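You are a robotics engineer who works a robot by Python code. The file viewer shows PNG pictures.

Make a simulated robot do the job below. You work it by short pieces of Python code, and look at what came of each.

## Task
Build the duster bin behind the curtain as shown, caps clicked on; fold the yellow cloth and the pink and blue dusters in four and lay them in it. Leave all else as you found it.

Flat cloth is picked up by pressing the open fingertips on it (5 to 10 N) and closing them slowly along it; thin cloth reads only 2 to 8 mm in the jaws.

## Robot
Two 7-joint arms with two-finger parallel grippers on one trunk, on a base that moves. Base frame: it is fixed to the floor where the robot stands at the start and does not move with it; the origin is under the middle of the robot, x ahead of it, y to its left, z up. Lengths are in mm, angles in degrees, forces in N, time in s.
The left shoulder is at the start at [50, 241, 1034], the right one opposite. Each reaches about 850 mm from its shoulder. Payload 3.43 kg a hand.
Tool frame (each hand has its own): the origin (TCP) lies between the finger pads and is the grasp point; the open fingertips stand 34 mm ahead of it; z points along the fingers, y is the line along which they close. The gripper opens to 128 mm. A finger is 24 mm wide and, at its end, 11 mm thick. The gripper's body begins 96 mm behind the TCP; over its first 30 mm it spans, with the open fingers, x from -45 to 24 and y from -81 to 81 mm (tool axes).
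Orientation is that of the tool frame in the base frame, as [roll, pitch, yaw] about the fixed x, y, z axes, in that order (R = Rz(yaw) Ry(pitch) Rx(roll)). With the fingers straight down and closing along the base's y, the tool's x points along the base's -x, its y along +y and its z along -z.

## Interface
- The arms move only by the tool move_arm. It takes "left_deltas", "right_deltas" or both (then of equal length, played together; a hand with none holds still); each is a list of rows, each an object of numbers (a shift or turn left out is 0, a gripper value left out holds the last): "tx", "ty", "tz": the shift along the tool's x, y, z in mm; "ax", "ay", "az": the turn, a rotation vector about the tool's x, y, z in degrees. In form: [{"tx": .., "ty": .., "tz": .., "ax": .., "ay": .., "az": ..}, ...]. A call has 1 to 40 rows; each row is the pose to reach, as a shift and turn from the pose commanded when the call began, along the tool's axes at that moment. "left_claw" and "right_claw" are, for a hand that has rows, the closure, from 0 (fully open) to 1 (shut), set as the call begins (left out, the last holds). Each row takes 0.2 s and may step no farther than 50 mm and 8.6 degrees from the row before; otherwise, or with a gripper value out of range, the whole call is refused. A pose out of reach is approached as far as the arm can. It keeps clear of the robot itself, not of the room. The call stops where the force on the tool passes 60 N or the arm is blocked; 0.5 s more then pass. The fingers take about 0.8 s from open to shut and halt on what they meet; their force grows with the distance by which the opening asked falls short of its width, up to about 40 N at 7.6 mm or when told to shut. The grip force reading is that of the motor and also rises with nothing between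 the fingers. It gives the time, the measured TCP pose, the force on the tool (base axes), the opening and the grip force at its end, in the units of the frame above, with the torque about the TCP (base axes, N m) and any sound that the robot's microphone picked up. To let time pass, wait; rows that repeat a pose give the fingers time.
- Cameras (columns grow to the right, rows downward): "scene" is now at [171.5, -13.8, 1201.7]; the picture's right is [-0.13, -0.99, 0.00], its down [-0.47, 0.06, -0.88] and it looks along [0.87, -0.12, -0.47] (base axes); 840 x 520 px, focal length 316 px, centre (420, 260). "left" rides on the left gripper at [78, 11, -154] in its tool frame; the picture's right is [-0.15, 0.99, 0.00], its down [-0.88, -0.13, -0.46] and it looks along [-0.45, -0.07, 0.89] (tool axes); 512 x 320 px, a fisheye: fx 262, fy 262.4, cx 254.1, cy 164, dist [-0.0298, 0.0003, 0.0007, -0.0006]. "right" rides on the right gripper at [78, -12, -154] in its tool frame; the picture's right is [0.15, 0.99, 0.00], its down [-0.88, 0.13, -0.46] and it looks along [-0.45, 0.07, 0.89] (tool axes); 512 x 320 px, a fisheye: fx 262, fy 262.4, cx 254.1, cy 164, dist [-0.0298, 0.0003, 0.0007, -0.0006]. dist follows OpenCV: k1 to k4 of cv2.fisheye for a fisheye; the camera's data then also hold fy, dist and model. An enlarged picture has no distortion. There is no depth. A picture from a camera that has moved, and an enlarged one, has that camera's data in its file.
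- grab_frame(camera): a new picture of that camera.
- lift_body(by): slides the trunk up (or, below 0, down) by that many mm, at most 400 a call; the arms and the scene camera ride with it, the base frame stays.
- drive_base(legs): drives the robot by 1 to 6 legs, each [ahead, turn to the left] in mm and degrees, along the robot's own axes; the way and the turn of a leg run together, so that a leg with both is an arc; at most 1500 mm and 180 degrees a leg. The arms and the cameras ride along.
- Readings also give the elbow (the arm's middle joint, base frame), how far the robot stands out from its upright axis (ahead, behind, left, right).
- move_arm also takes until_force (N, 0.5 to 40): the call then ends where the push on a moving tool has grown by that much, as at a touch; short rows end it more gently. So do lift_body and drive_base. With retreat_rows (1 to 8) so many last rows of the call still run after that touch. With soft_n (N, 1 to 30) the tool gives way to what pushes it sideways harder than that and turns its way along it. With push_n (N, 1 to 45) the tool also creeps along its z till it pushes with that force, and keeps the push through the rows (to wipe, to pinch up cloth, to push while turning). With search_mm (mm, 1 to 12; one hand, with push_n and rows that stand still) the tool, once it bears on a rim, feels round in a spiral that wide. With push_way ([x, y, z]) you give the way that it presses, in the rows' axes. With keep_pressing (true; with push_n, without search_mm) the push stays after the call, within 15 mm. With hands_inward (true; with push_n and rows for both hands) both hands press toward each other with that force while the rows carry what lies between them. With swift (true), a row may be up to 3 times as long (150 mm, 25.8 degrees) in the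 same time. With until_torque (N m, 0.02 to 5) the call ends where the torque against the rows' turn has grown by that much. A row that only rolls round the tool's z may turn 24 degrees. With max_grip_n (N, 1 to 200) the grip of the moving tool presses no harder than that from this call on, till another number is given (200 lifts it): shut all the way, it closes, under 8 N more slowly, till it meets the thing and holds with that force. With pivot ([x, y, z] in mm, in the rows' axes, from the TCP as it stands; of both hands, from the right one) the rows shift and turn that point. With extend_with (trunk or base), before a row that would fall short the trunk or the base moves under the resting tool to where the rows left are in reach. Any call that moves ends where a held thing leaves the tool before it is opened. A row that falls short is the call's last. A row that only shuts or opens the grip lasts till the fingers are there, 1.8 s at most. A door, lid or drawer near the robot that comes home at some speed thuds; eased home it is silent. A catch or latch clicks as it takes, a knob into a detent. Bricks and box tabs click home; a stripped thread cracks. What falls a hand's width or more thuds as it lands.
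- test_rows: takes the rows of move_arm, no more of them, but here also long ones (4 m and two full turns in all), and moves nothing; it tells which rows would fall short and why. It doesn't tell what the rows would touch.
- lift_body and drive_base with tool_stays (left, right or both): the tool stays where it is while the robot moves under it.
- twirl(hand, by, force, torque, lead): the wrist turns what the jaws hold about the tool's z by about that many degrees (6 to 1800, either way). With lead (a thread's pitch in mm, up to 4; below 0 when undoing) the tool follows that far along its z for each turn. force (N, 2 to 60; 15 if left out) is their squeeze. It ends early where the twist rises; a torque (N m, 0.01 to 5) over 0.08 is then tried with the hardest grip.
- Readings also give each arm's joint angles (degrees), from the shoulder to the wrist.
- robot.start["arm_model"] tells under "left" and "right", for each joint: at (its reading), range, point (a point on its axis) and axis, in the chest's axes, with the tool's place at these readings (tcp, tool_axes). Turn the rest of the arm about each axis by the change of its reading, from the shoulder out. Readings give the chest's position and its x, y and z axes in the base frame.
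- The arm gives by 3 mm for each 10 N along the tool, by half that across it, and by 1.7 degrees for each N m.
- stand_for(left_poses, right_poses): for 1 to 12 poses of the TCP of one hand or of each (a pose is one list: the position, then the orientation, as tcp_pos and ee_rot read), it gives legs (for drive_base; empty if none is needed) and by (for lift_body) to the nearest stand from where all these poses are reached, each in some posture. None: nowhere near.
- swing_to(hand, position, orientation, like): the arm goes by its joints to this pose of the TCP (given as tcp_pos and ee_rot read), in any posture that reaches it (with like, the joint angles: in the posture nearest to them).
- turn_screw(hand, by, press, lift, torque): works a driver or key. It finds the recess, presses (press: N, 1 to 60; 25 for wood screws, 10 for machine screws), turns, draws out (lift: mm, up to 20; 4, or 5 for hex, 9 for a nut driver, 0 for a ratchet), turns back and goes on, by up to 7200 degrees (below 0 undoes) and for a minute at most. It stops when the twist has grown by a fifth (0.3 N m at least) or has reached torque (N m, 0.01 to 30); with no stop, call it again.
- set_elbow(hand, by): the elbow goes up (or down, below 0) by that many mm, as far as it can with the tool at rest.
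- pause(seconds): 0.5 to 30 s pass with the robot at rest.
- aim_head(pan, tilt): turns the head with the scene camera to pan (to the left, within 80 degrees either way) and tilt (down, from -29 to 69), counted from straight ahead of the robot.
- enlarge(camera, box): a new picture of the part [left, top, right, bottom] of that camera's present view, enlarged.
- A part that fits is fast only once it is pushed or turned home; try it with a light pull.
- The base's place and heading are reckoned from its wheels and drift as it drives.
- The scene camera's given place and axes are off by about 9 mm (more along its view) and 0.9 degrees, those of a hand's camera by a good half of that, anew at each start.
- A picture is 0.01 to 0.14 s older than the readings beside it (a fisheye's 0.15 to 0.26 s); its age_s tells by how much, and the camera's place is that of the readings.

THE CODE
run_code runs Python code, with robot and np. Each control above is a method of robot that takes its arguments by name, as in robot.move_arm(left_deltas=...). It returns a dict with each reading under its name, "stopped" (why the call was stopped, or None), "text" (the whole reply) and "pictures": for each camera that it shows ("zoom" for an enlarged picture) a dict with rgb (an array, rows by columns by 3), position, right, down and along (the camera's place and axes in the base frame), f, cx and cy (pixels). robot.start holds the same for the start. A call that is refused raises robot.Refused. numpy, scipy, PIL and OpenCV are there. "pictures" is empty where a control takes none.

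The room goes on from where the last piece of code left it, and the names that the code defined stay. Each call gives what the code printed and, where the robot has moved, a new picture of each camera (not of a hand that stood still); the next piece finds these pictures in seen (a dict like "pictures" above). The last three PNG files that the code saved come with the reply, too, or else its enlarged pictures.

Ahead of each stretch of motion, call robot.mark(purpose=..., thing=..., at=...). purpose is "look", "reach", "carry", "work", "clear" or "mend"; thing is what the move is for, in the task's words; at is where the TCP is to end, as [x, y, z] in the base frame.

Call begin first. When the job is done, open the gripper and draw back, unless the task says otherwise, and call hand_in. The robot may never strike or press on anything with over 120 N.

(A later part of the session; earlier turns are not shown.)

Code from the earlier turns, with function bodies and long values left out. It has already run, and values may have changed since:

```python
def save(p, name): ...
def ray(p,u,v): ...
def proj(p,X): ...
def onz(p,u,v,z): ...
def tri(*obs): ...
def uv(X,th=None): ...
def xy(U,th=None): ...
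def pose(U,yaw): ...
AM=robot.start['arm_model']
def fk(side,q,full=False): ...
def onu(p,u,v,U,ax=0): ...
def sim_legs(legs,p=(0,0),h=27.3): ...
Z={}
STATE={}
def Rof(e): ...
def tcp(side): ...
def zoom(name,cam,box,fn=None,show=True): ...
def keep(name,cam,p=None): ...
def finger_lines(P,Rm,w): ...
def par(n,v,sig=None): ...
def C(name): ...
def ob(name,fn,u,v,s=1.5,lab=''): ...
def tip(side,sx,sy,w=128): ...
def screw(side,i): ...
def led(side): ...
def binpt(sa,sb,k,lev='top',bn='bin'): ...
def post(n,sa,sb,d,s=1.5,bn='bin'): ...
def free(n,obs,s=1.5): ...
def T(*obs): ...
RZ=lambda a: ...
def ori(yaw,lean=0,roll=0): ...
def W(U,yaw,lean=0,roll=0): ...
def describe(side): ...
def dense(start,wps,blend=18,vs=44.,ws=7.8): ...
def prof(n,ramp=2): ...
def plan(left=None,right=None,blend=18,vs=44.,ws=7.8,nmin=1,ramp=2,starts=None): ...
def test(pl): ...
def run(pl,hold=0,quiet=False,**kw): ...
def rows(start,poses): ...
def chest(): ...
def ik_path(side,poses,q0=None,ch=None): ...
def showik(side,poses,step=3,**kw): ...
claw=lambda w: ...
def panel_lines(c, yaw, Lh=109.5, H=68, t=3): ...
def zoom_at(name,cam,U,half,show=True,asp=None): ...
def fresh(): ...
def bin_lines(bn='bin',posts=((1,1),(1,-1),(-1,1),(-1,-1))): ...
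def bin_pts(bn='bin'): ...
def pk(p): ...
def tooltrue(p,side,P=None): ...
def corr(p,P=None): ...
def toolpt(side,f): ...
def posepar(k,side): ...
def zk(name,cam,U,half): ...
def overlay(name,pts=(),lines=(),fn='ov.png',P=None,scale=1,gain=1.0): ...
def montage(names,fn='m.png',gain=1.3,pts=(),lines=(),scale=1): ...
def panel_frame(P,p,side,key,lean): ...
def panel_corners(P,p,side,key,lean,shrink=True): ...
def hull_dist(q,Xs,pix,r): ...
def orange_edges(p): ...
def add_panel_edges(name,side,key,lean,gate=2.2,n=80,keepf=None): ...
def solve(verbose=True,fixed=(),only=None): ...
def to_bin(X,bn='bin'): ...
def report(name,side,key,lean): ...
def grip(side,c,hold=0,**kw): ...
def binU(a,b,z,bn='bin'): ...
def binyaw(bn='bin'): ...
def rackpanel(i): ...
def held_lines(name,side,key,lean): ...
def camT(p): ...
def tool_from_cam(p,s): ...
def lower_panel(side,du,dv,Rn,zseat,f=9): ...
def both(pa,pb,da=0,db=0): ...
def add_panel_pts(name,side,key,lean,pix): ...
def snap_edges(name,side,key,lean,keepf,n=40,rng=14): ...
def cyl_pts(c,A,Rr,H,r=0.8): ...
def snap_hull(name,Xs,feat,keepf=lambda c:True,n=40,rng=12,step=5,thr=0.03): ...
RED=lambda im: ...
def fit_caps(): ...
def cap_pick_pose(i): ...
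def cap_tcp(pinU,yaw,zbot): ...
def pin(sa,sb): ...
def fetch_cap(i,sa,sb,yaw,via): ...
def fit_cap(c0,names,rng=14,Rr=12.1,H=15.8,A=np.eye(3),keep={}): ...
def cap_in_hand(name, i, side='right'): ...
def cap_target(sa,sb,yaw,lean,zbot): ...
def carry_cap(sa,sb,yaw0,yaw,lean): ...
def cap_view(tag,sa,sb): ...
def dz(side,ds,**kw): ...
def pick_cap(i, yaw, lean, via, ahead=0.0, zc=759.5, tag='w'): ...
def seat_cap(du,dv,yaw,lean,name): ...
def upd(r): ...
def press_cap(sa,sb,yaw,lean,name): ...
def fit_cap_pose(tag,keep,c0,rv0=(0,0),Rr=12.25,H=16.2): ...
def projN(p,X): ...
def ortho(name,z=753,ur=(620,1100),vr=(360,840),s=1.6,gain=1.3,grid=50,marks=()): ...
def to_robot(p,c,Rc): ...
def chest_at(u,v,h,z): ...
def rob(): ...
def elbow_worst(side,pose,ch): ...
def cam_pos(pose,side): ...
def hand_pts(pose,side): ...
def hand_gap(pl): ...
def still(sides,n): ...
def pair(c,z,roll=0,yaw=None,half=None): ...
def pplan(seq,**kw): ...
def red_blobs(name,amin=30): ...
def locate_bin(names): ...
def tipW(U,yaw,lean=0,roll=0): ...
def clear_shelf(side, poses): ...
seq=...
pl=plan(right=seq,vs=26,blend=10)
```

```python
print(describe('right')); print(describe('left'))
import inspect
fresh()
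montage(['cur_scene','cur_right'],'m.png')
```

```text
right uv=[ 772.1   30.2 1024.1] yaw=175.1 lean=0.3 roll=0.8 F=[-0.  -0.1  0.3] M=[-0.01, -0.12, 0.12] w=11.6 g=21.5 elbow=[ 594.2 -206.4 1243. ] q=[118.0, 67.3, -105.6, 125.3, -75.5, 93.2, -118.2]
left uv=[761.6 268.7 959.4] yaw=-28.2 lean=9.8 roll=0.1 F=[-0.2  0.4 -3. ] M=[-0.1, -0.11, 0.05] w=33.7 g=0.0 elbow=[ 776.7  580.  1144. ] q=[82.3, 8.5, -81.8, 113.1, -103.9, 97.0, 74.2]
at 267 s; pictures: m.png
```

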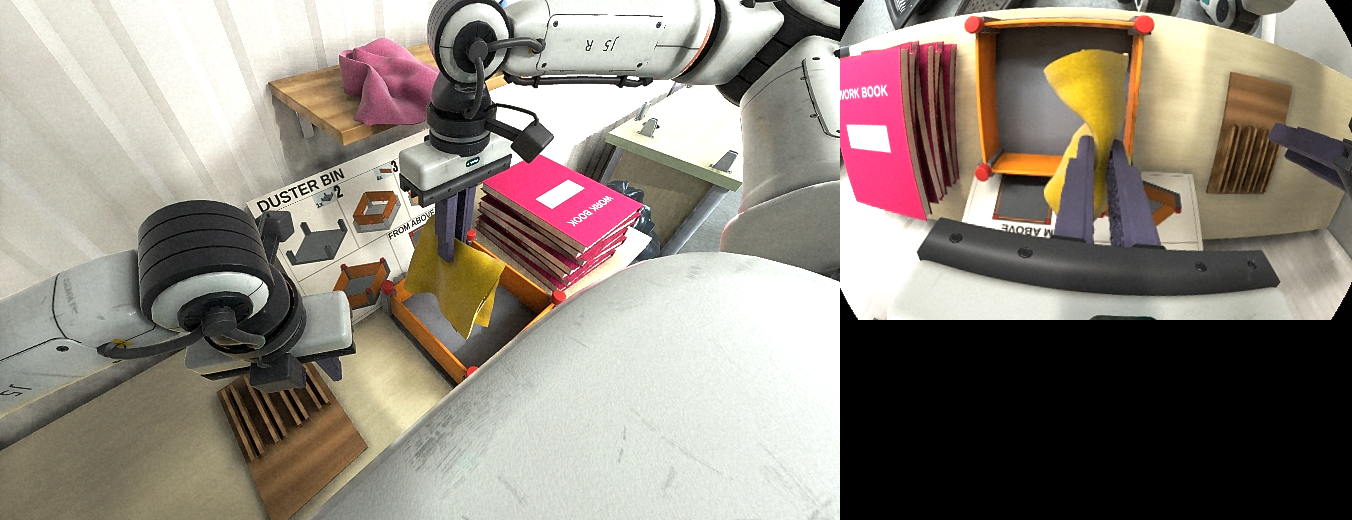

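```python
seq=[tipW([772,140,990],178,0,-22),tipW([772,145,905],180,0,-28),tipW([772,85,882],180,0,-28),tipW([772,25,842],180,0,-26),tipW([772,-20,815],180,0,-22)]
pl=plan(right=seq,vs=26,blend=10)
test(pl)
robot.mark(purpose='mend',thing='yellow cloth',at=[float(x) for x in seq[-1][0]])
r=run(pl)
fresh()
zk('scene_y1','scene',[772,10,820],200)
montage(['scene_y1','cur_right','cur_left'],'m.png')
```

```text
16 rows: every row is in reach
t 270.1 n 16 stopped: None ["right joints allow a turn about the tool's z of: [330.0, -10.0]", 'stops so far: 1']
   right uv=[771.7 -32.6 846. ] yaw=179.8 lean=-0.0 roll=-22.0 F=[-1.9 -0.   0.2] M=[-0.02, -0.32, 0.02] w=11.2 g=21.9 elbow=[ 515.8 -235.6 1174. ] q=[90.9, 84.9, -113.4, 111.6, -76.3, 60.2, -161.2]
at 271 s; pictures: scene, right, m.png
```

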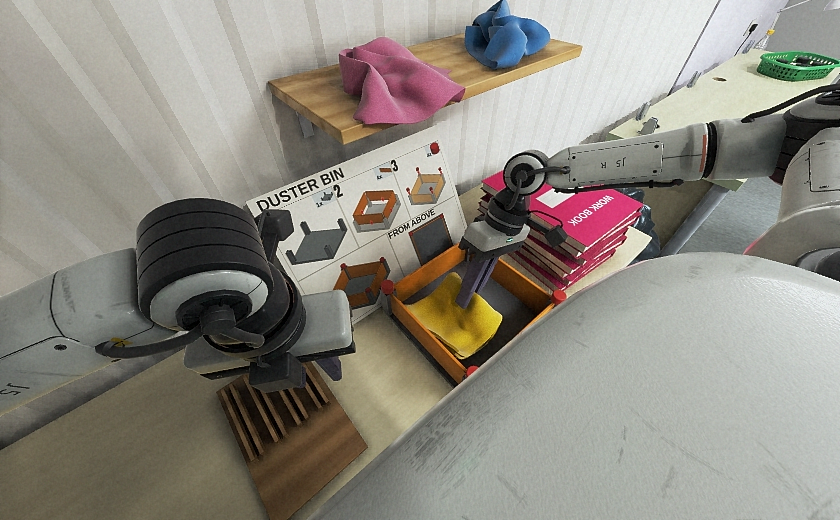

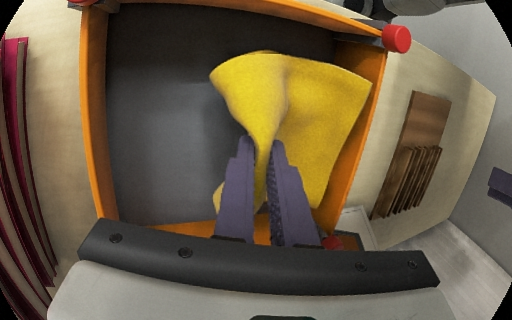

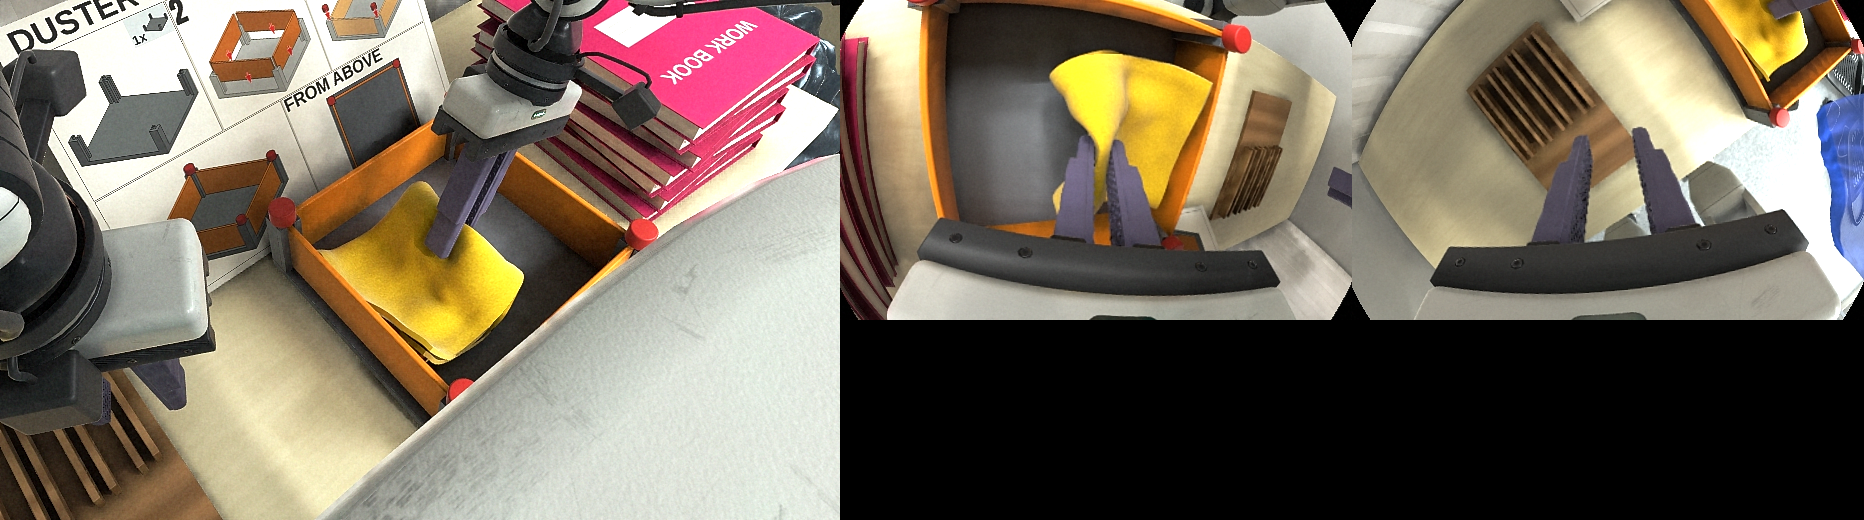

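```python
for yw in (180,178,176):
    seq=[tipW([772,-55,795],yw,0,-18),tipW([772,-88,777],yw,0,-13)]
    pl=plan(right=seq,vs=22,blend=10)
    test(pl)
```

```text
6 rows: every row is in reach
6 rows: every row is in reach
6 rows: every row is in reach
at 271 s; pictures: scene
```

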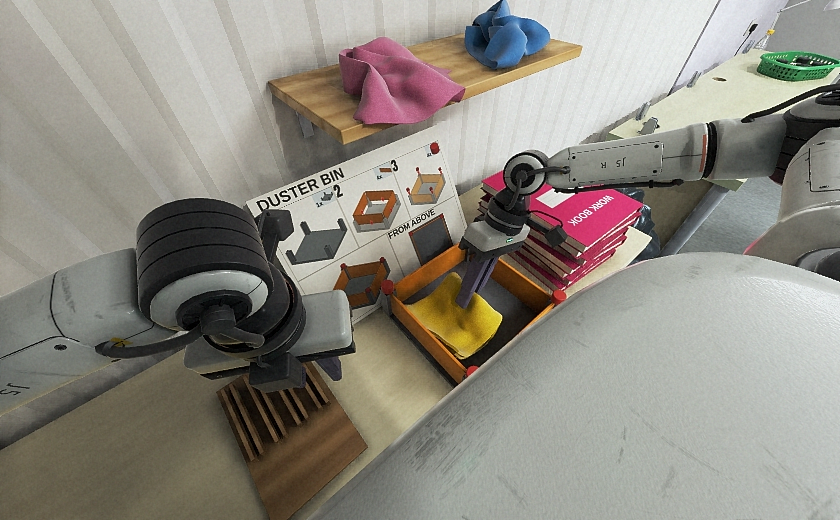

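```python
seq=[tipW([772,-55,795],179,0,-18),tipW([772,-88,777],179,0,-14)]
pl=plan(right=seq,vs=22,blend=10)
r=run(pl)
fresh()
zk('scene_y2','scene',[772,-30,800],170)
montage(['scene_y2','cur_right'],'m.png')
```

```text
t 272.6 n 6 stopped: None ["right joints allow a turn about the tool's z of: [330.0, 0.0]", 'stops so far: 1']
   right uv=[773.  -95.4 810.3] yaw=179.2 lean=0.1 roll=-14.0 F=[-0.4  3.7  4.4] M=[-0.54, -0.15, 0.16] w=10.6 g=23.2 elbow=[ 518.  -235.6 1175. ] q=[88.7, 84.5, -116.0, 104.8, -82.6, 59.1, -164.4]
at 273 s; pictures: scene, right, m.png
```

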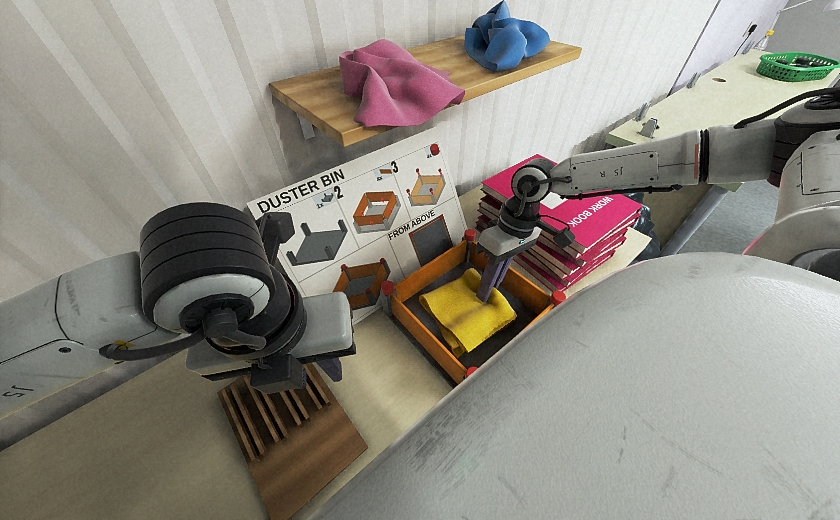

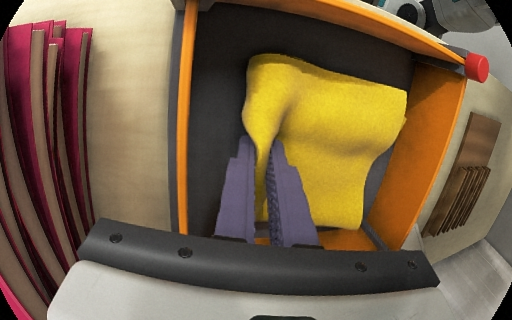

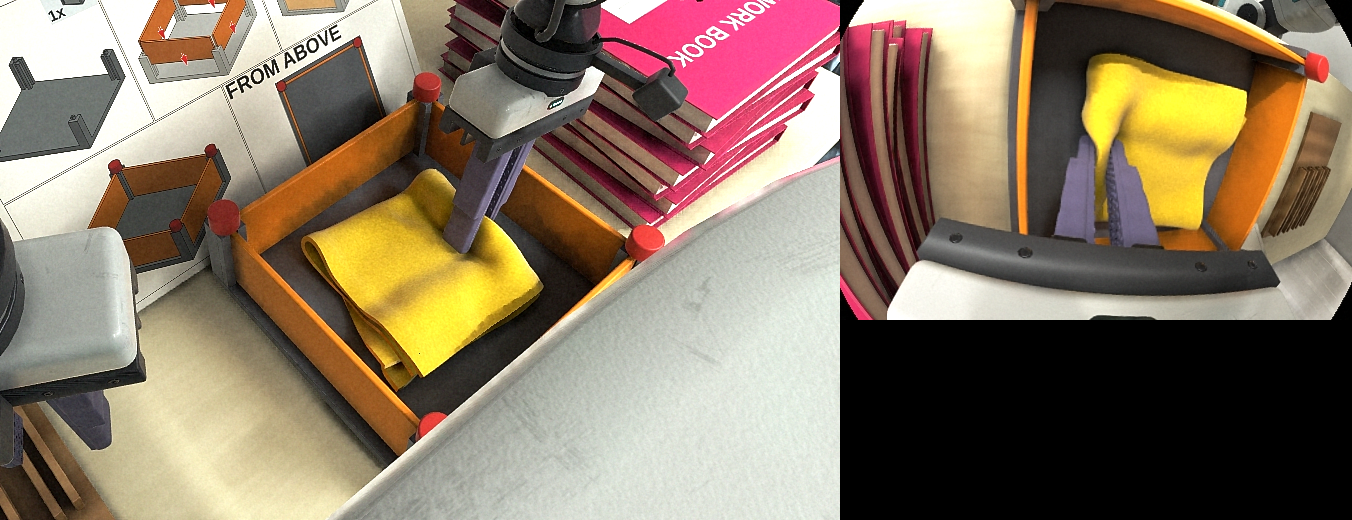

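```python
seq=[tipW([772,-100,800],179,0,-14),tipW([765,-92,860],177,0,-10),W([755,-50,960],172,0,0)]
robot.mark(purpose='clear',thing='yellow cloth',at=[float(x) for x in seq[-1][0]])
r=grip('right',claw(30),quiet=True)
pl=plan(right=seq,vs=34,blend=10)
r=run(pl)
fresh()
zk('scene_y3','scene',[772,-30,780],150)
montage(['scene_y3','cur_right'],'m.png')
```

```text
t 275.8 n 7 stopped: None ["right joints allow a turn about the tool's z of: [300.0, -40.0]", 'stops so far: 1']
   right uv=[754.3 -50.5 960. ] yaw=171.7 lean=-0.3 roll=0.2 F=[-0.2 -0.3  1.4] M=[-0.14, 0.01, 0.01] w=29.7 g=0.1 elbow=[ 517.1 -236.  1190. ] q=[100.4, 84.9, -98.4, 127.0, -88.5, 91.0, -129.6]
at 276 s; pictures: scene, right, m.png
```

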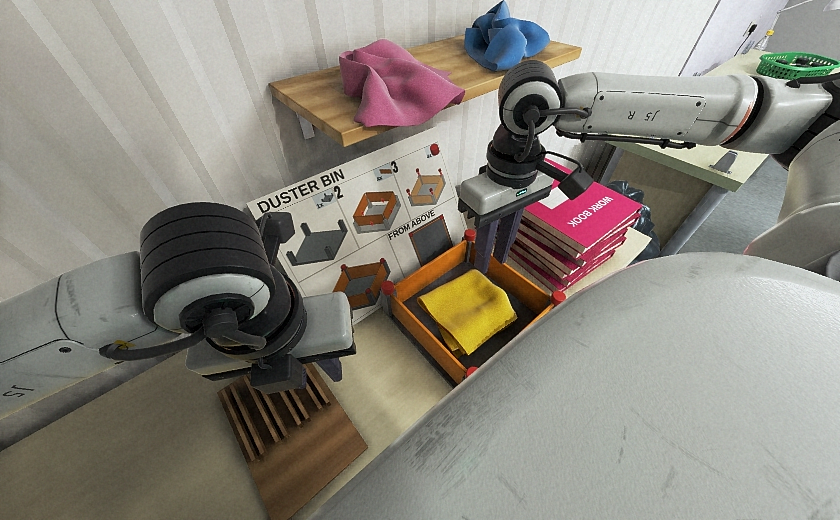

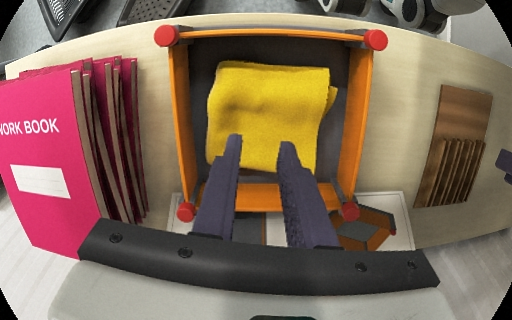

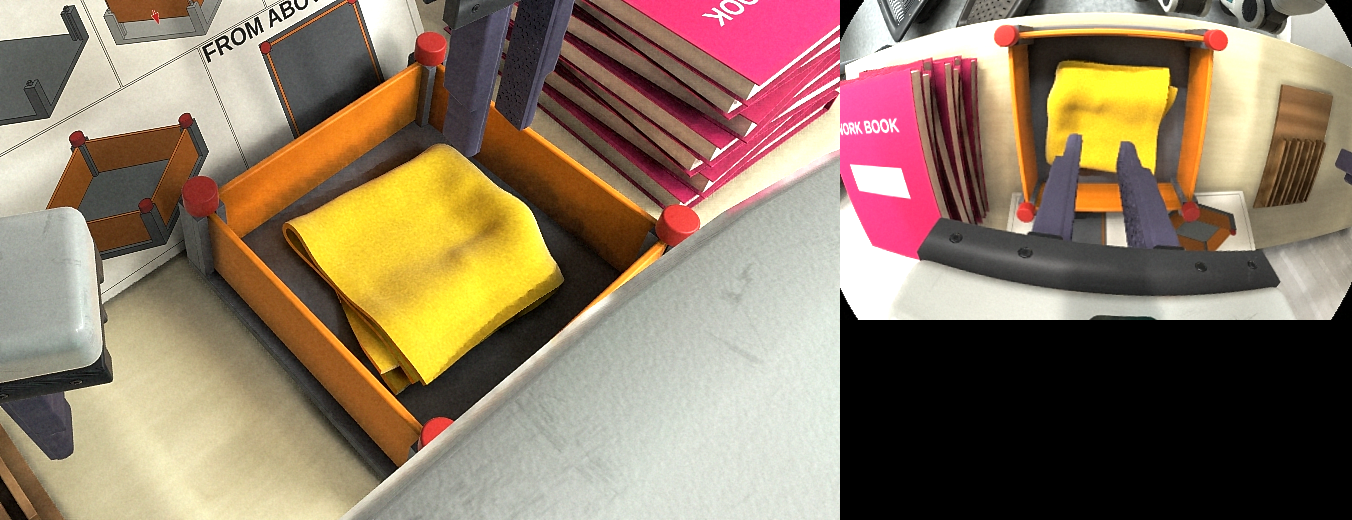

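```python
zk('scene_p1','scene',[960,-30,1185],150)
zk('scene_b1','scene',[970,-310,1195],130)
print(C('scene_p1')['rgb'].shape, uv(C('scene_p1')['position']), uv(C('as_pink')['position']), uv(C('ai_pink')['position']))
montage(['scene_p1','as_pink'],'m1.png',gain=1.5)
montage(['scene_b1','as_blue'],'m2.png',gain=1.8)
montage(['ai_pink'],'m3.png',gain=1.5)
print([k for k in Z.keys()])
```

```text
(520, 840, 3) [ 550.6  269.1 1332.9] [ 550.6  269.2 1332.6] [ 509.1  247.4 1329.5]
['A_scene', 'A_left', 'A_right', 'sheet', 'a_s1', 'a_r1', 'a_sFL', 'a_sFR', 'a_sB', 'a_rFR', 'a_rFL', 'a_rBR', 'a_rF1', 'a_rF2', 'a_sRF', 'a_lF1', 'a_lF2', 'a_sLF', 'a_lT', 'a_sT', 'a_rT', 'a_lB1', 'a_lB2', 'a_sRS', 'a_rS', 'a_lS', 'a_sLS', 'a_sSh', 'a_lSh', 'a_lP3', 'S0_scene', 'S0_right', 'S0_left', 'B_scene', 'B_left', 'B_right', 'cur_scene', 'cur_left', 'cur_right', 'b_l1', 'b_lBL', 'b_rFR', 'b_rBL', 'b_rFL', 'c_s1', 'c_l1', 'c_r1', 'd_s1', 'e_s1', 'e_l1', 'e_r1', 'e_r2', 'e_l2', 'f_s1', 'g_r1', 'g_r2', 'h_s1', 'h_s2', 'h_r1', 'i_s1', 'j_s1', 'j_s2', 'j_r1', 'k_s1', 'k_s2', 'm_s', 'n_r1', 'n_s1', 'n_l1', 'n_r2', 'o_r1', 'p_s', 'p_r', 'q_s', 'q_r', 'r_s', 'r_r', 's_s', 's_r', 't_s', 't_r', 'u_s', 'u_r', 'v_s', 'v_r', 'w_r1', 'x_s', 'x_r', 'y_r1', 'z_s', 'z_r', 'aa_s', 'ab_r1', 'ac_s', 'ac_r', 'ae_s', 'ae_r', 'af_s', 'af_r', 'ag_p', 'ag_y', 'ah_r', 'ah_s', 'zr', 'zl', 'ah_c', 'ai_scene', 'ai_left', 'ai_right', 'ai_pink', 'aj_s', 'aj_l', 'ak_s', 'al_s', 'am_s', 'an_s', 'ao_s', 'ap_r', 'ap_l', 'aq_s', 'ar_s', 'ar_r', 'as_s', 'as_r', 'as_pink', 'as_blue', 'at_s', 'at_r', 'au_s', 'au_r', 'au_l', 'av_r', 'av_s', 'aw_r', 'aw_s', 'ax_s', 'ax_r', 'scene_y1', 'scene_y2', 'scene_y3', 'scene_p1', 'scene_b1']
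at 276 s; pictures: m1.png, m2.png, m3.png
```

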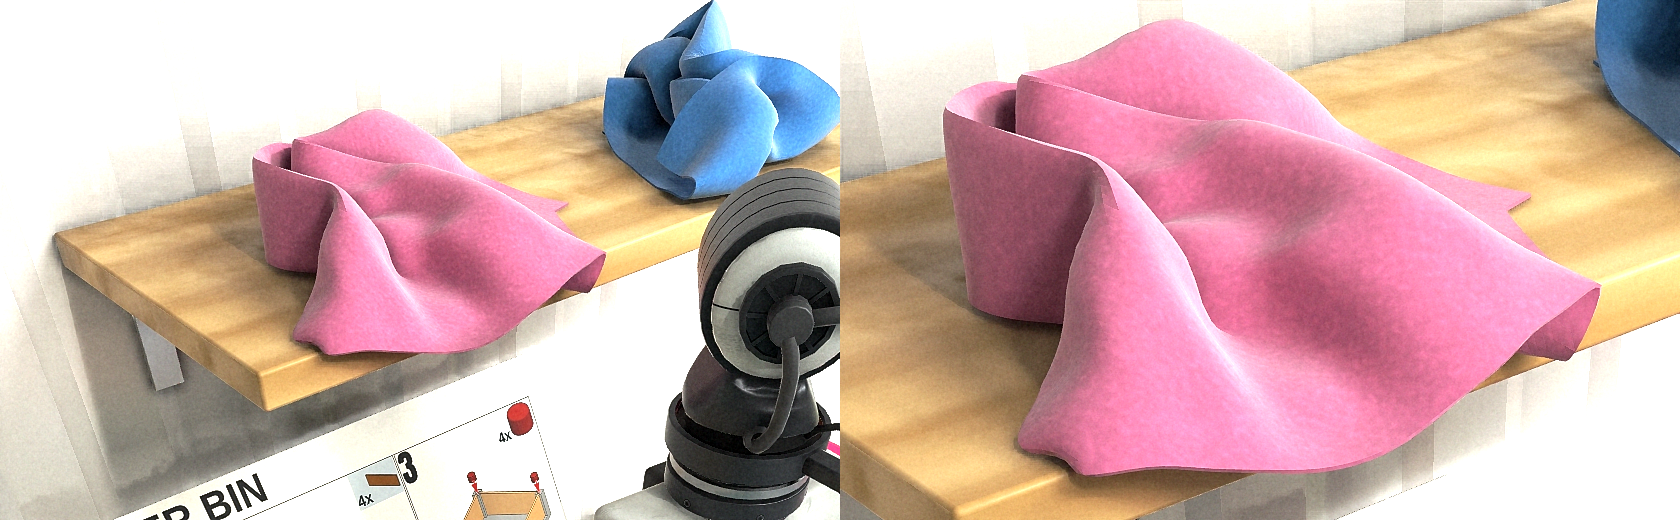

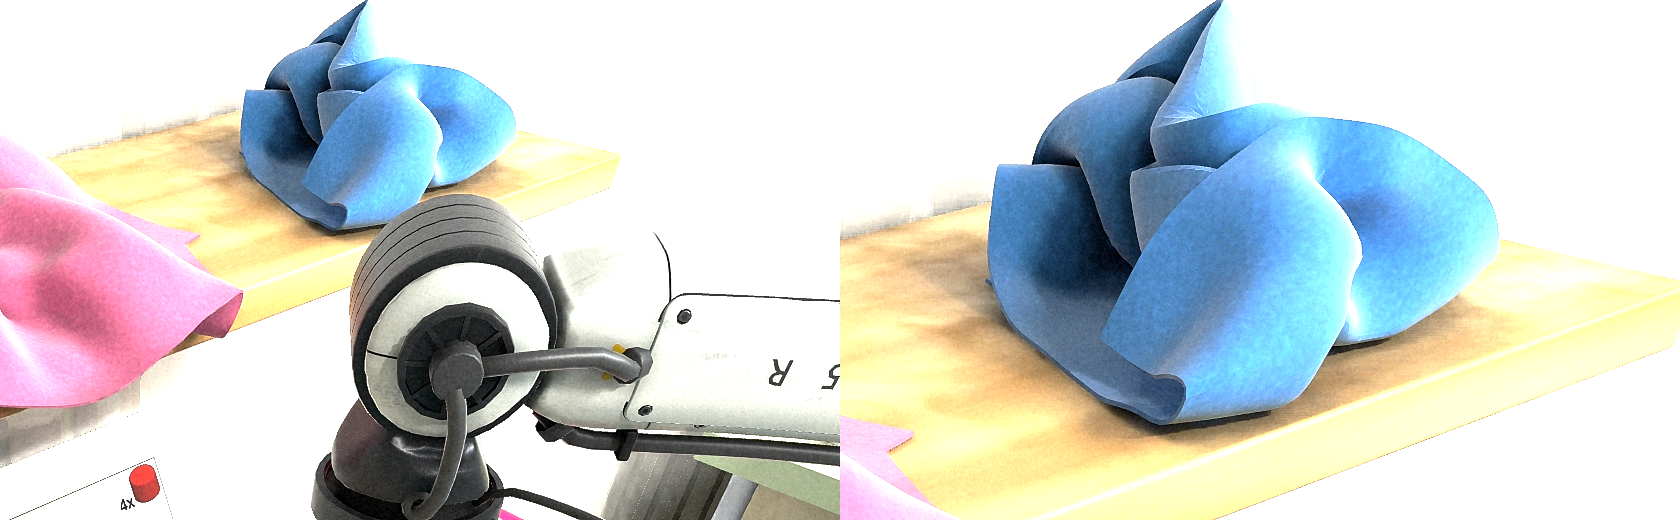

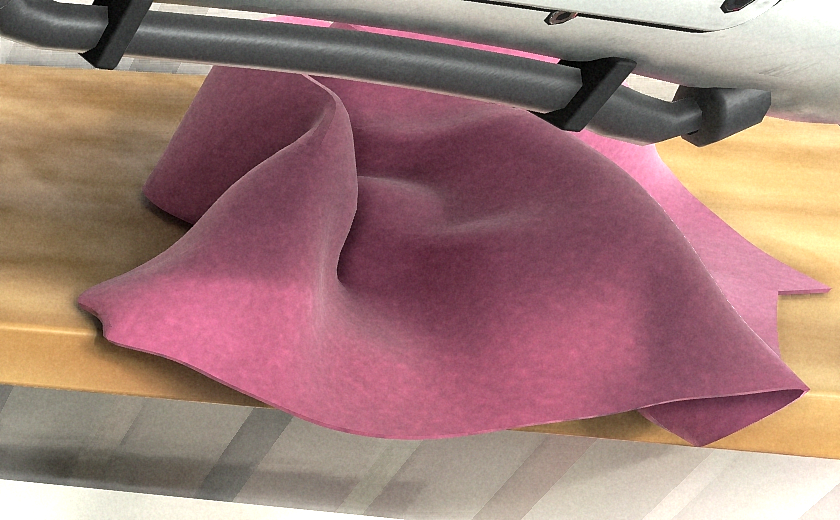

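```python
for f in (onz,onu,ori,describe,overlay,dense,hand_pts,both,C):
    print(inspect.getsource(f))
for nm,px,zs in [('left tip',(180,440),(1162,1170)),('l2',(245,472),(1160,1168)),('mid',(490,468),(1150,1160)),('loop',(760,288),(1175,1190)),('corner',(730,360),(1150,1160)),('flatcorner',(690,195),(1161,)),('top',(280,205),(1210,1230))]:
    print(nm,[onz('as_pink',*px,z).round() for z in zs])
pairs={'left tip':((180,440),(80,298)),'l2':((245,472),(105,340)),'loop':((760,288),(808,388)),'corner':((730,360),(705,445)),'flat':((690,195),(830,290)),'notch':((667,212),(780,293))}
for k,(a,b) in pairs.items(): print(k,T(('as_pink',*a),('ai_pink',*b)))
print(AM['right']['range'],AM['left']['range'])
```

```text
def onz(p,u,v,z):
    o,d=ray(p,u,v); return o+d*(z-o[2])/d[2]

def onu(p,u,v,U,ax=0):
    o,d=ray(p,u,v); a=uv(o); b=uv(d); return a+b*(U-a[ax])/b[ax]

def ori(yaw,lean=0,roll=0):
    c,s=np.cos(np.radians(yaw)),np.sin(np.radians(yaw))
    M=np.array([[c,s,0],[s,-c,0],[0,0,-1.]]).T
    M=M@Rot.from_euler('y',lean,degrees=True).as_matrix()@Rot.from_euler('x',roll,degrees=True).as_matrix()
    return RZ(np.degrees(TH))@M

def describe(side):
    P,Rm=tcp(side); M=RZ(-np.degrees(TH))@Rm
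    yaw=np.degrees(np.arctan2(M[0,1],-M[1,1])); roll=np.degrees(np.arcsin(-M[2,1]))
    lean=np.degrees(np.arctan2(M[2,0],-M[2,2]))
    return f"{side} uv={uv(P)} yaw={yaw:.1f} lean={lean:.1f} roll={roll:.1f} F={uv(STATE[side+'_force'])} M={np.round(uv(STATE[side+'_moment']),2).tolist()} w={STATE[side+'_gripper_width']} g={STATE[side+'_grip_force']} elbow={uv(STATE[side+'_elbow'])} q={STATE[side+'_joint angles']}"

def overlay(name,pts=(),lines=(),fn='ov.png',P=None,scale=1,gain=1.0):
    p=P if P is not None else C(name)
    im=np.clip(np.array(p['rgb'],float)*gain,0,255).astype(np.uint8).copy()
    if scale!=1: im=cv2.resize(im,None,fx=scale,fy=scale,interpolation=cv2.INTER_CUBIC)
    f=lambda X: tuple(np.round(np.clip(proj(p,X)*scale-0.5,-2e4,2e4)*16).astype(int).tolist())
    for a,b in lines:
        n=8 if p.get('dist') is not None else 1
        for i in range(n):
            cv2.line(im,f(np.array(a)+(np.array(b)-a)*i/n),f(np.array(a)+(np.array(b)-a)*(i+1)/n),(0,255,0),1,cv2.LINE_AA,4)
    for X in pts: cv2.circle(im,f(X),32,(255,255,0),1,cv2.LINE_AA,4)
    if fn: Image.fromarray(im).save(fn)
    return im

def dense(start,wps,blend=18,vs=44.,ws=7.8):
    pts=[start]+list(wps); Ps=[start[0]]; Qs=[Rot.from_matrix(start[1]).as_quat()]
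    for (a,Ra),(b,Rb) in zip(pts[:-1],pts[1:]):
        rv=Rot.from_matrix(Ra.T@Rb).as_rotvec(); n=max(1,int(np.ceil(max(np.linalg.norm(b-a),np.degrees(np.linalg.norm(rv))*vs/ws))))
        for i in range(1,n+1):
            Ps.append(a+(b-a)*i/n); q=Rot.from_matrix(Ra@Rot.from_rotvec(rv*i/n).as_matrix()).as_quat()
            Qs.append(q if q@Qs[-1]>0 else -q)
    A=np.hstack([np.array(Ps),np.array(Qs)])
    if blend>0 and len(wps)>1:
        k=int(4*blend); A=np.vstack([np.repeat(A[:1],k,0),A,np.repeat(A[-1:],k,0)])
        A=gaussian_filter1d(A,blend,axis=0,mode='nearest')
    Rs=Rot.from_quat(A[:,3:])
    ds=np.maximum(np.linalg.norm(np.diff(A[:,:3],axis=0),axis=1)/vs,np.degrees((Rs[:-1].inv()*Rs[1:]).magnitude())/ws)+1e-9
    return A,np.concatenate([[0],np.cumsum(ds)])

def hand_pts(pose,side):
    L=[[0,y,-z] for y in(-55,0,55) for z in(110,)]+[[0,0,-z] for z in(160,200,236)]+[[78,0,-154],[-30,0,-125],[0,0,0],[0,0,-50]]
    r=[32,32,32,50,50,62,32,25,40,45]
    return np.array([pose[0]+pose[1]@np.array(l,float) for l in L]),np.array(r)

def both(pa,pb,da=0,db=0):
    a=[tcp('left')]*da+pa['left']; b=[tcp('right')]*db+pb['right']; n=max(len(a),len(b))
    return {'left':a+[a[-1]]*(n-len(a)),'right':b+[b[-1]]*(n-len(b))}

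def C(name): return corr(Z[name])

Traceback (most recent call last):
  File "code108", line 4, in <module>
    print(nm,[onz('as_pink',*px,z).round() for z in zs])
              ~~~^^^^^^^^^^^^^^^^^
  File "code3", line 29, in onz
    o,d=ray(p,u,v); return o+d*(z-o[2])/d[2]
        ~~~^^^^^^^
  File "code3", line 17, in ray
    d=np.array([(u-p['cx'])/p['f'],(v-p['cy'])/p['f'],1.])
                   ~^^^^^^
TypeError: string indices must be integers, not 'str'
at 276 s; pictures: none, as the robot has not moved
```

```python
def OZ(name,u,v,z): return uv(onz(C(name),u,v,z))
for nm,px,zs in [('left tip',(180,440),(1162,1170)),('l2',(245,472),(1160,1168)),('mid',(490,468),(1150,1160)),('loop',(760,288),(1175,1190)),('corner',(730,360),(1150,1160)),('flatcorner',(690,195),(1161,)),('top',(280,205),(1210,1230))]:
    print(nm,[OZ('as_pink',*px,z).round() for z in zs])
pairs={'left tip':((180,440),(80,298)),'l2':((245,472),(105,340)),'loop':((760,288),(808,388)),'corner':((730,360),(705,445)),'flat':((690,195),(830,290)),'notch':((667,212),(780,293))}
for k,(a,b) in pairs.items(): print(k,T(('as_pink',*a),('ai_pink',*b)))
print(AM['right']['range'],AM['left']['range'])
zoom('pz1','scene',[335,75,405,130],show=False); zoom('pz2','scene',[410,65,480,120],show=False);zoom('pz3','scene',[330,35,400,90],show=False)
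montage(['pz1','pz2'],'m1.png',gain=1.2); montage(['pz3'],'m2.png',gain=1.2)
```

```text
left tip [array([ 904.,   84., 1162.]), array([ 888.,   93., 1170.])]
l2 [array([ 884.,   80., 1160.]), array([ 868.,   88., 1168.])]
mid [array([ 865.,   22., 1150.]), array([ 848.,   35., 1160.])]
loop [array([ 856.,  -59., 1175.]), array([ 827.,  -28., 1190.])]
corner [array([ 873.,  -68., 1150.]), array([ 855.,  -49., 1160.])]
flatcorner [array([ 950., -125., 1161.])]
top [array([ 891.,   58., 1210.]), array([ 835.,   93., 1230.])]
left tip (array([ 889.5,   92.3, 1168.5]), [0.6, 0.6])
l2 (array([ 862.3,   92.3, 1170.4]), [0.8, 0.8])
loop (array([ 852.1,  -54.9, 1177. ]), [0.2, 0.2])
corner (array([ 854.7,  -48.8, 1160.3]), [0.0, 0.0])
flat (array([ 933.8, -109.2, 1167.7]), [0.3, 0.3])
notch (array([ 923.5,  -90.3, 1169.7]), [0.1, 0.1])
[[-66.0, 170.0], [-23.0, 147.0], [-147.0, 147.0], [2.0, 144.0], [-164.0, 164.0], [-115.0, 115.0], [-172.0, 172.0]] [[-66.0, 170.0], [-23.0, 147.0], [-147.0, 147.0], [2.0, 144.0], [-164.0, 164.0], [-115.0, 115.0], [-172.0, 172.0]]
at 276 s; pictures: m1.png, m2.png
```

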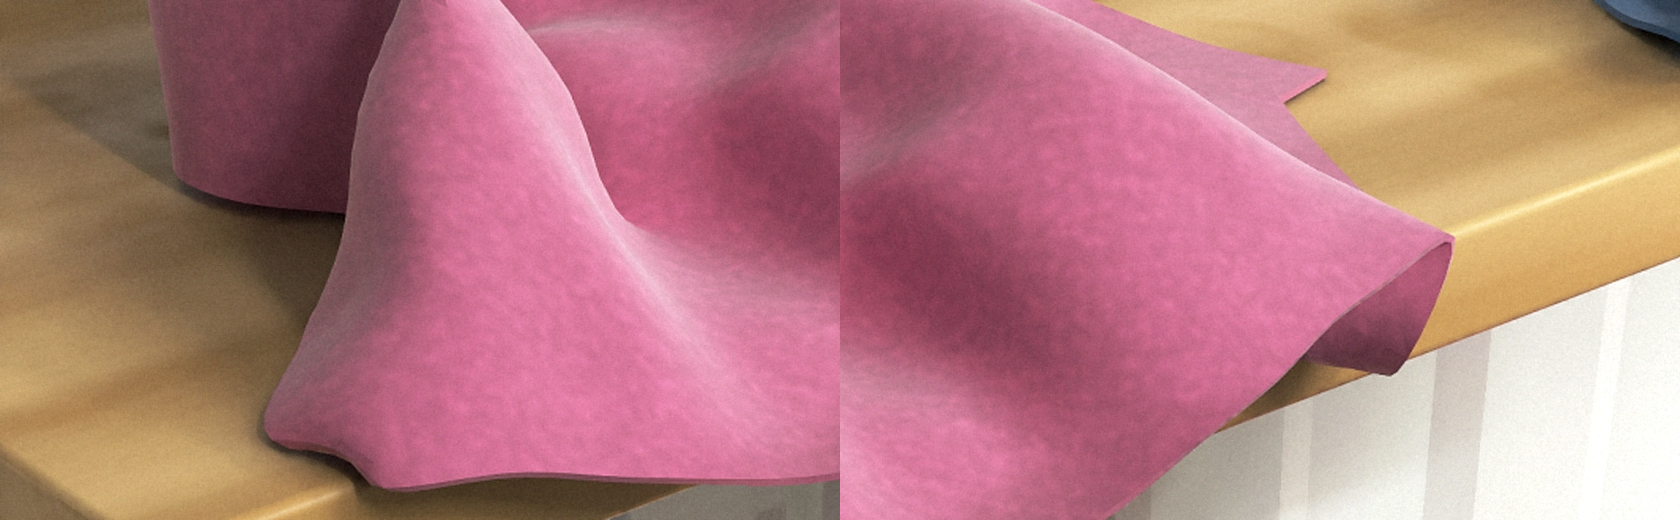

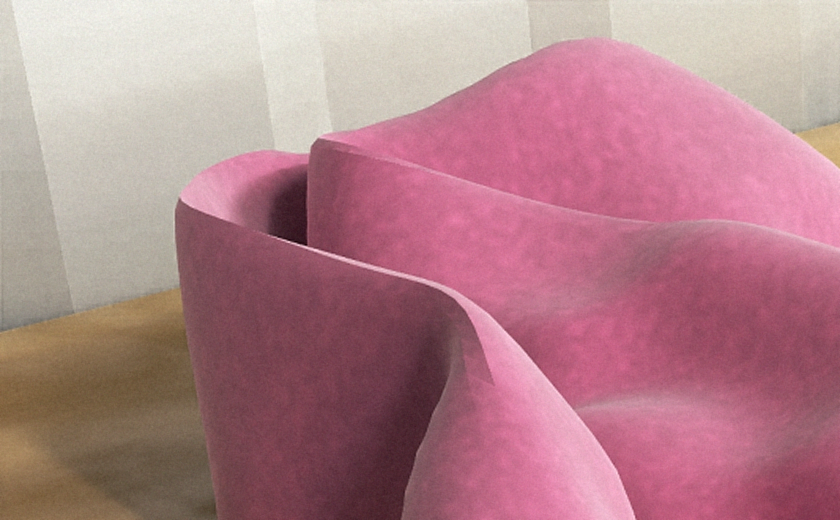

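```python
seq=[W([755,-15,1110],130,0,-18),W([790,20,1225],92,0,-40),tipW([845,30,1212],82,0,-45)]
pl=plan(right=seq,vs=44,blend=18)
test(pl)
o=showik('right',pl['right']+[tipW([890,25,1169],82,0,-45)],step=2)
print(hand_gap(both({'left':[tcp('left')]},pl)))
montage(['S0_scene','A_scene'],'m.png',gain=1.1)
```

```text
15 rows: every row is in reach
0 tcp [754. -49. 968.] q [ 101.   85.  -98.  127.  -87.   91. -128.] elb [ 514. -236. 1191.] wr [ 751.  -51. 1204.] err 0.0
2 tcp [ 755.  -38. 1011.] q [ 106.   87.  -93.  128.  -80.   94. -116.] elb [ 503. -237. 1193.] wr [ 739.  -58. 1246.] err 0.0
4 tcp [ 755.  -26. 1062.] q [ 111.   89.  -88.  128.  -74.   96. -101.] elb [ 496. -238. 1195.] wr [ 720.  -63. 1292.] err 0.0
6 tcp [ 756.  -14. 1112.] q [117.  88. -83. 128. -69.  97. -85.] elb [ 496. -238. 1200.] wr [ 697.  -60. 1336.] err 0.0
8 tcp [ 768.   -2. 1153.] q [121.  86. -79. 130. -71.  96. -67.] elb [ 504. -236. 1209.] wr [ 672.  -41. 1365.] err 0.0
10 tcp [ 780.   10. 1194.] q [125.  81. -76. 132. -76.  97. -49.] elb [ 522. -232. 1227.] wr [ 650.  -13. 1389.] err 0.0
12 tcp [ 800.   24. 1228.] q [129.  73. -76. 132. -83. 100. -29.] elb [ 554. -219. 1258.] wr [ 644.   28. 1405.] err 0.0
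14 tcp [ 821.   33. 1236.] q [129.  66. -78. 131. -90. 102. -20.] elb [ 578. -205. 1276.] wr [ 656.   57. 1403.] err 0.0
15 tcp [ 866.   28. 1193.] q [ 121.   67.  -83.  131. -100.   94.  -21.] elb [ 586. -207. 1258.] wr [ 701.   52. 1360.] err 0.0
[165, 168, 175, 183, 186, 181, 178, 177, 175, 167, 161, 156, 145, 134, 128]
at 276 s; pictures: scene, m.png
```

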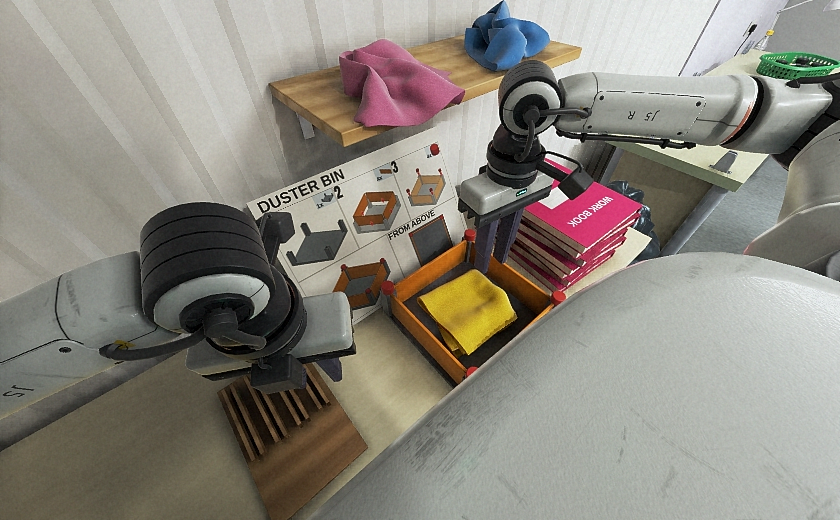

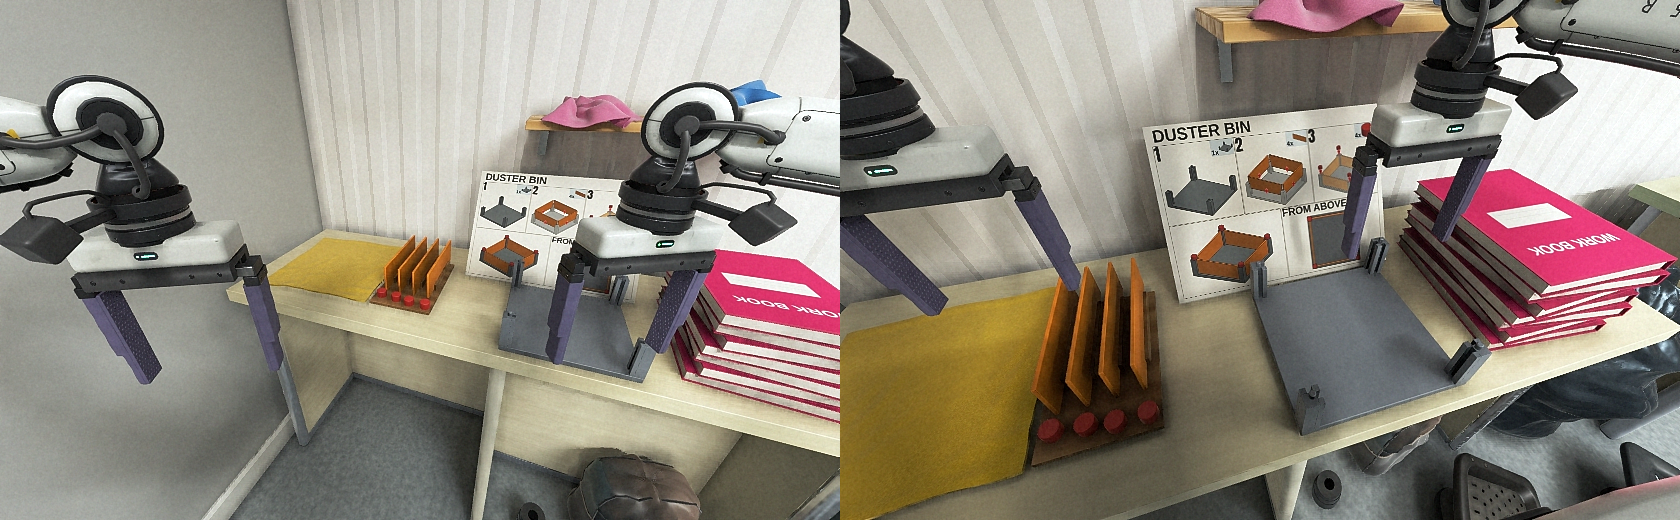

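```python
robot.mark(purpose='reach',thing='pink duster',at=[float(x) for x in tipW([890,25,1169],82,0,-45)[0]])
r=run(pl,right_claw=claw(50))
fresh()
zk('right_p2','right',[885,20,1165],110); zk('scene_p2','scene',[880,20,1175],110)
keep('right_p2w','right')
montage(['right_p2','scene_p2'],'m.png',gain=1.2)
montage(['right_p2w'],'m2.png',gain=1.2,scale=2)
```

```text
t 279.2 n 15 stopped: None ["right joints allow a turn about the tool's z of: [190.0, -150.0]", 'stops so far: 1']
   right uv=[ 822.    32.8 1236.2] yaw=82.1 lean=0.3 roll=-44.8 F=[ 1.5 -1.5 -0.3] M=[0.01, 0.12, 0.15] w=49.5 g=0.1 elbow=[ 570.9 -205.2 1280. ] q=[132.9, 66.9, -82.4, 131.0, -88.9, 99.8, -20.4]
at 279 s; pictures: scene, right, m.png, m2.png
```

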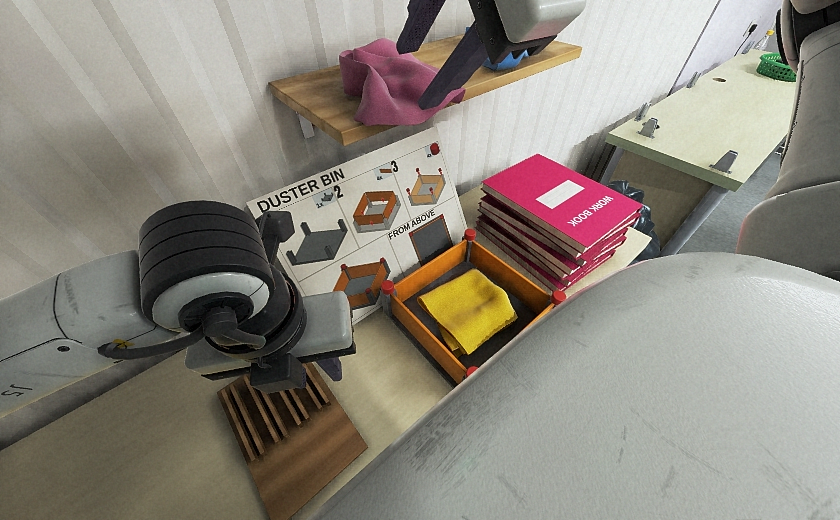

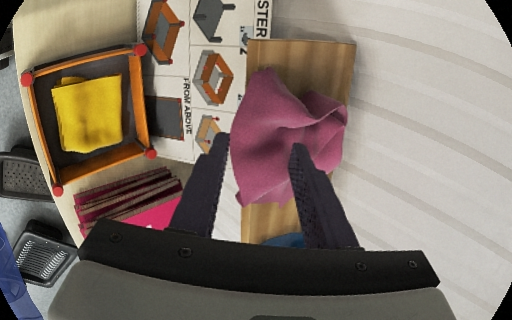

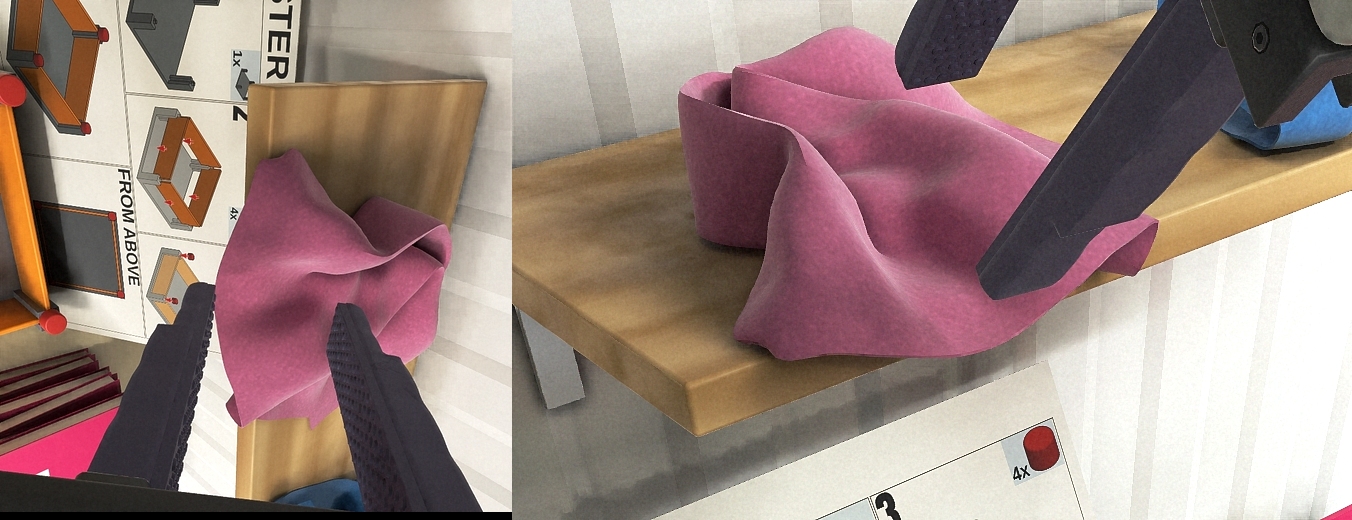

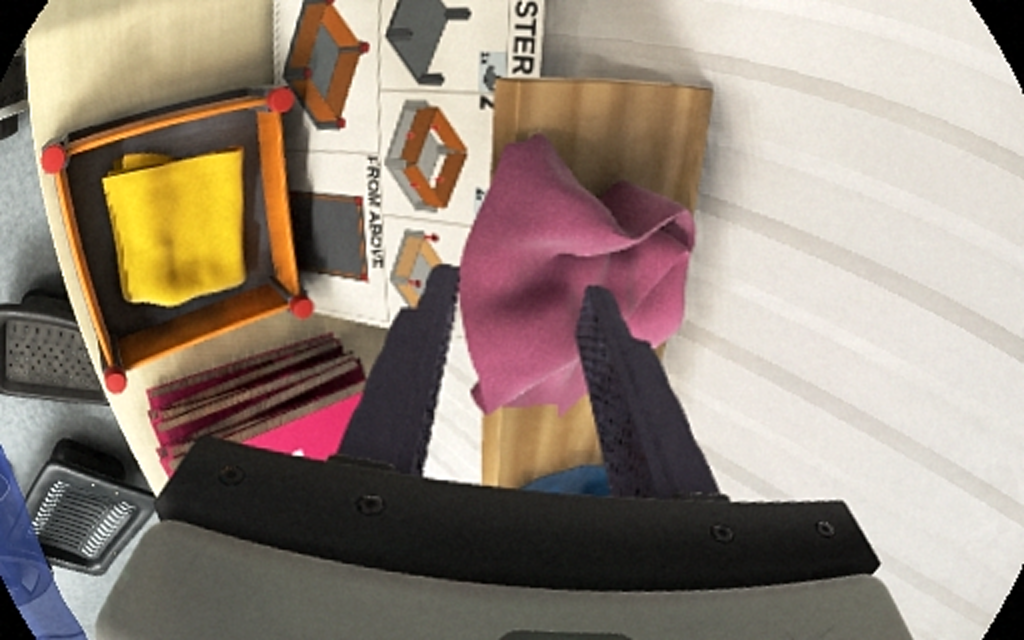

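```python
def curve3(n1,pts1,n2,poly2):
    # for pixels pts1 of picture n1: the point on their ray that falls on the polyline poly2 of picture n2
    A=C(n1); B=C(n2); poly=np.array(poly2,float); D=np.vstack([np.linspace(a,b,60) for a,b in zip(poly[:-1],poly[1:])]); out=[]
    for p in pts1:
        o,d=ray(A,*p); ts=np.arange(80,900,0.5); X=o+ts[:,None]*d/np.linalg.norm(d); pp=projN(B,X)
        e=np.linalg.norm(pp[:,None]-D[None],axis=2).min(1); i=e.argmin(); out.append((uv(X[i]).round(1),round(e[i],1)))
    return out
print('shelf top corner',T(('right_p2',260,86),('scene_p2',691-512,385)))
print('shelf low corner',T(('right_p2',247,86),('scene_p2',697-512,436)))
print('corner',T(('right_p2',259,165),('scene_p2',778-512,359)))
print('tip',T(('right_p2',294,149),('scene_p2',735-512,335)))
print('loop',T(('right_p2',240,427),('scene_p2',1158-512,220)))
print('low',T(('right_p2',226,406),('scene_p2',1135-512,276)))
print('flat',T(('right_p2',314,430),('as_pink',690,195)))
for x in curve3('as_pink',[(300,471),(360,468),(420,470),(480,469),(530,458),(580,433),(640,388),(700,338)],'right_p2',[(259,165),(240,210),(225,247),(217,280),(216,320),(222,360),(233,395),(240,427)]): print(x)
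```

```text
shelf top corner (array([ 882.8,  112.8, 1161.6]), [0.2, 0.2])
shelf low corner (array([ 894. ,  110. , 1140.1]), [0.9, 0.9])
corner (array([ 889.5,   77.6, 1156.6]), [0.4, 0.4])
tip (array([ 908.8,   82.9, 1160.2]), [1.1, 1.1])
loop (array([ 872.5,  -75.8, 1167.4]), [0.5, 0.5])
low (array([ 879.8,  -75. , 1146.1]), [0.5, 0.5])
flat (array([ 975.3, -149.7, 1150.2]), [0.3, 0.3])
(array([ 882.6,   65.6, 1156.4]), np.float64(0.2))
(array([ 876.4,   52.6, 1155.4]), np.float64(0.2))
(array([ 872.4,   38. , 1151.9]), np.float64(0.2))
(array([ 871.5,   20.2, 1147.1]), np.float64(0.2))
(array([ 872.8,    2.9, 1144.3]), np.float64(0.3))
(array([ 870.8,  -12.3, 1146.9]), np.float64(0.3))
(array([ 869.5,  -31.5, 1153.5]), np.float64(0.1))
(array([ 875.5,  -58.4, 1157.4]), np.float64(0.2))
at 279 s; pictures: none, as the robot has not moved
```

```python
zk('right_p3','right',[887,95,1155],30); zk('scene_p3','scene',[887,95,1155],32)
montage(['right_p3','scene_p3'],'m.png',gain=1.3)
print(uv(C('right_p3')['position']),uv(C('scene_p3')['position']))
```

```text
[ 709.9  132.  1338.2] [ 550.8  269.4 1331.8]
at 279 s; pictures: m.png
```

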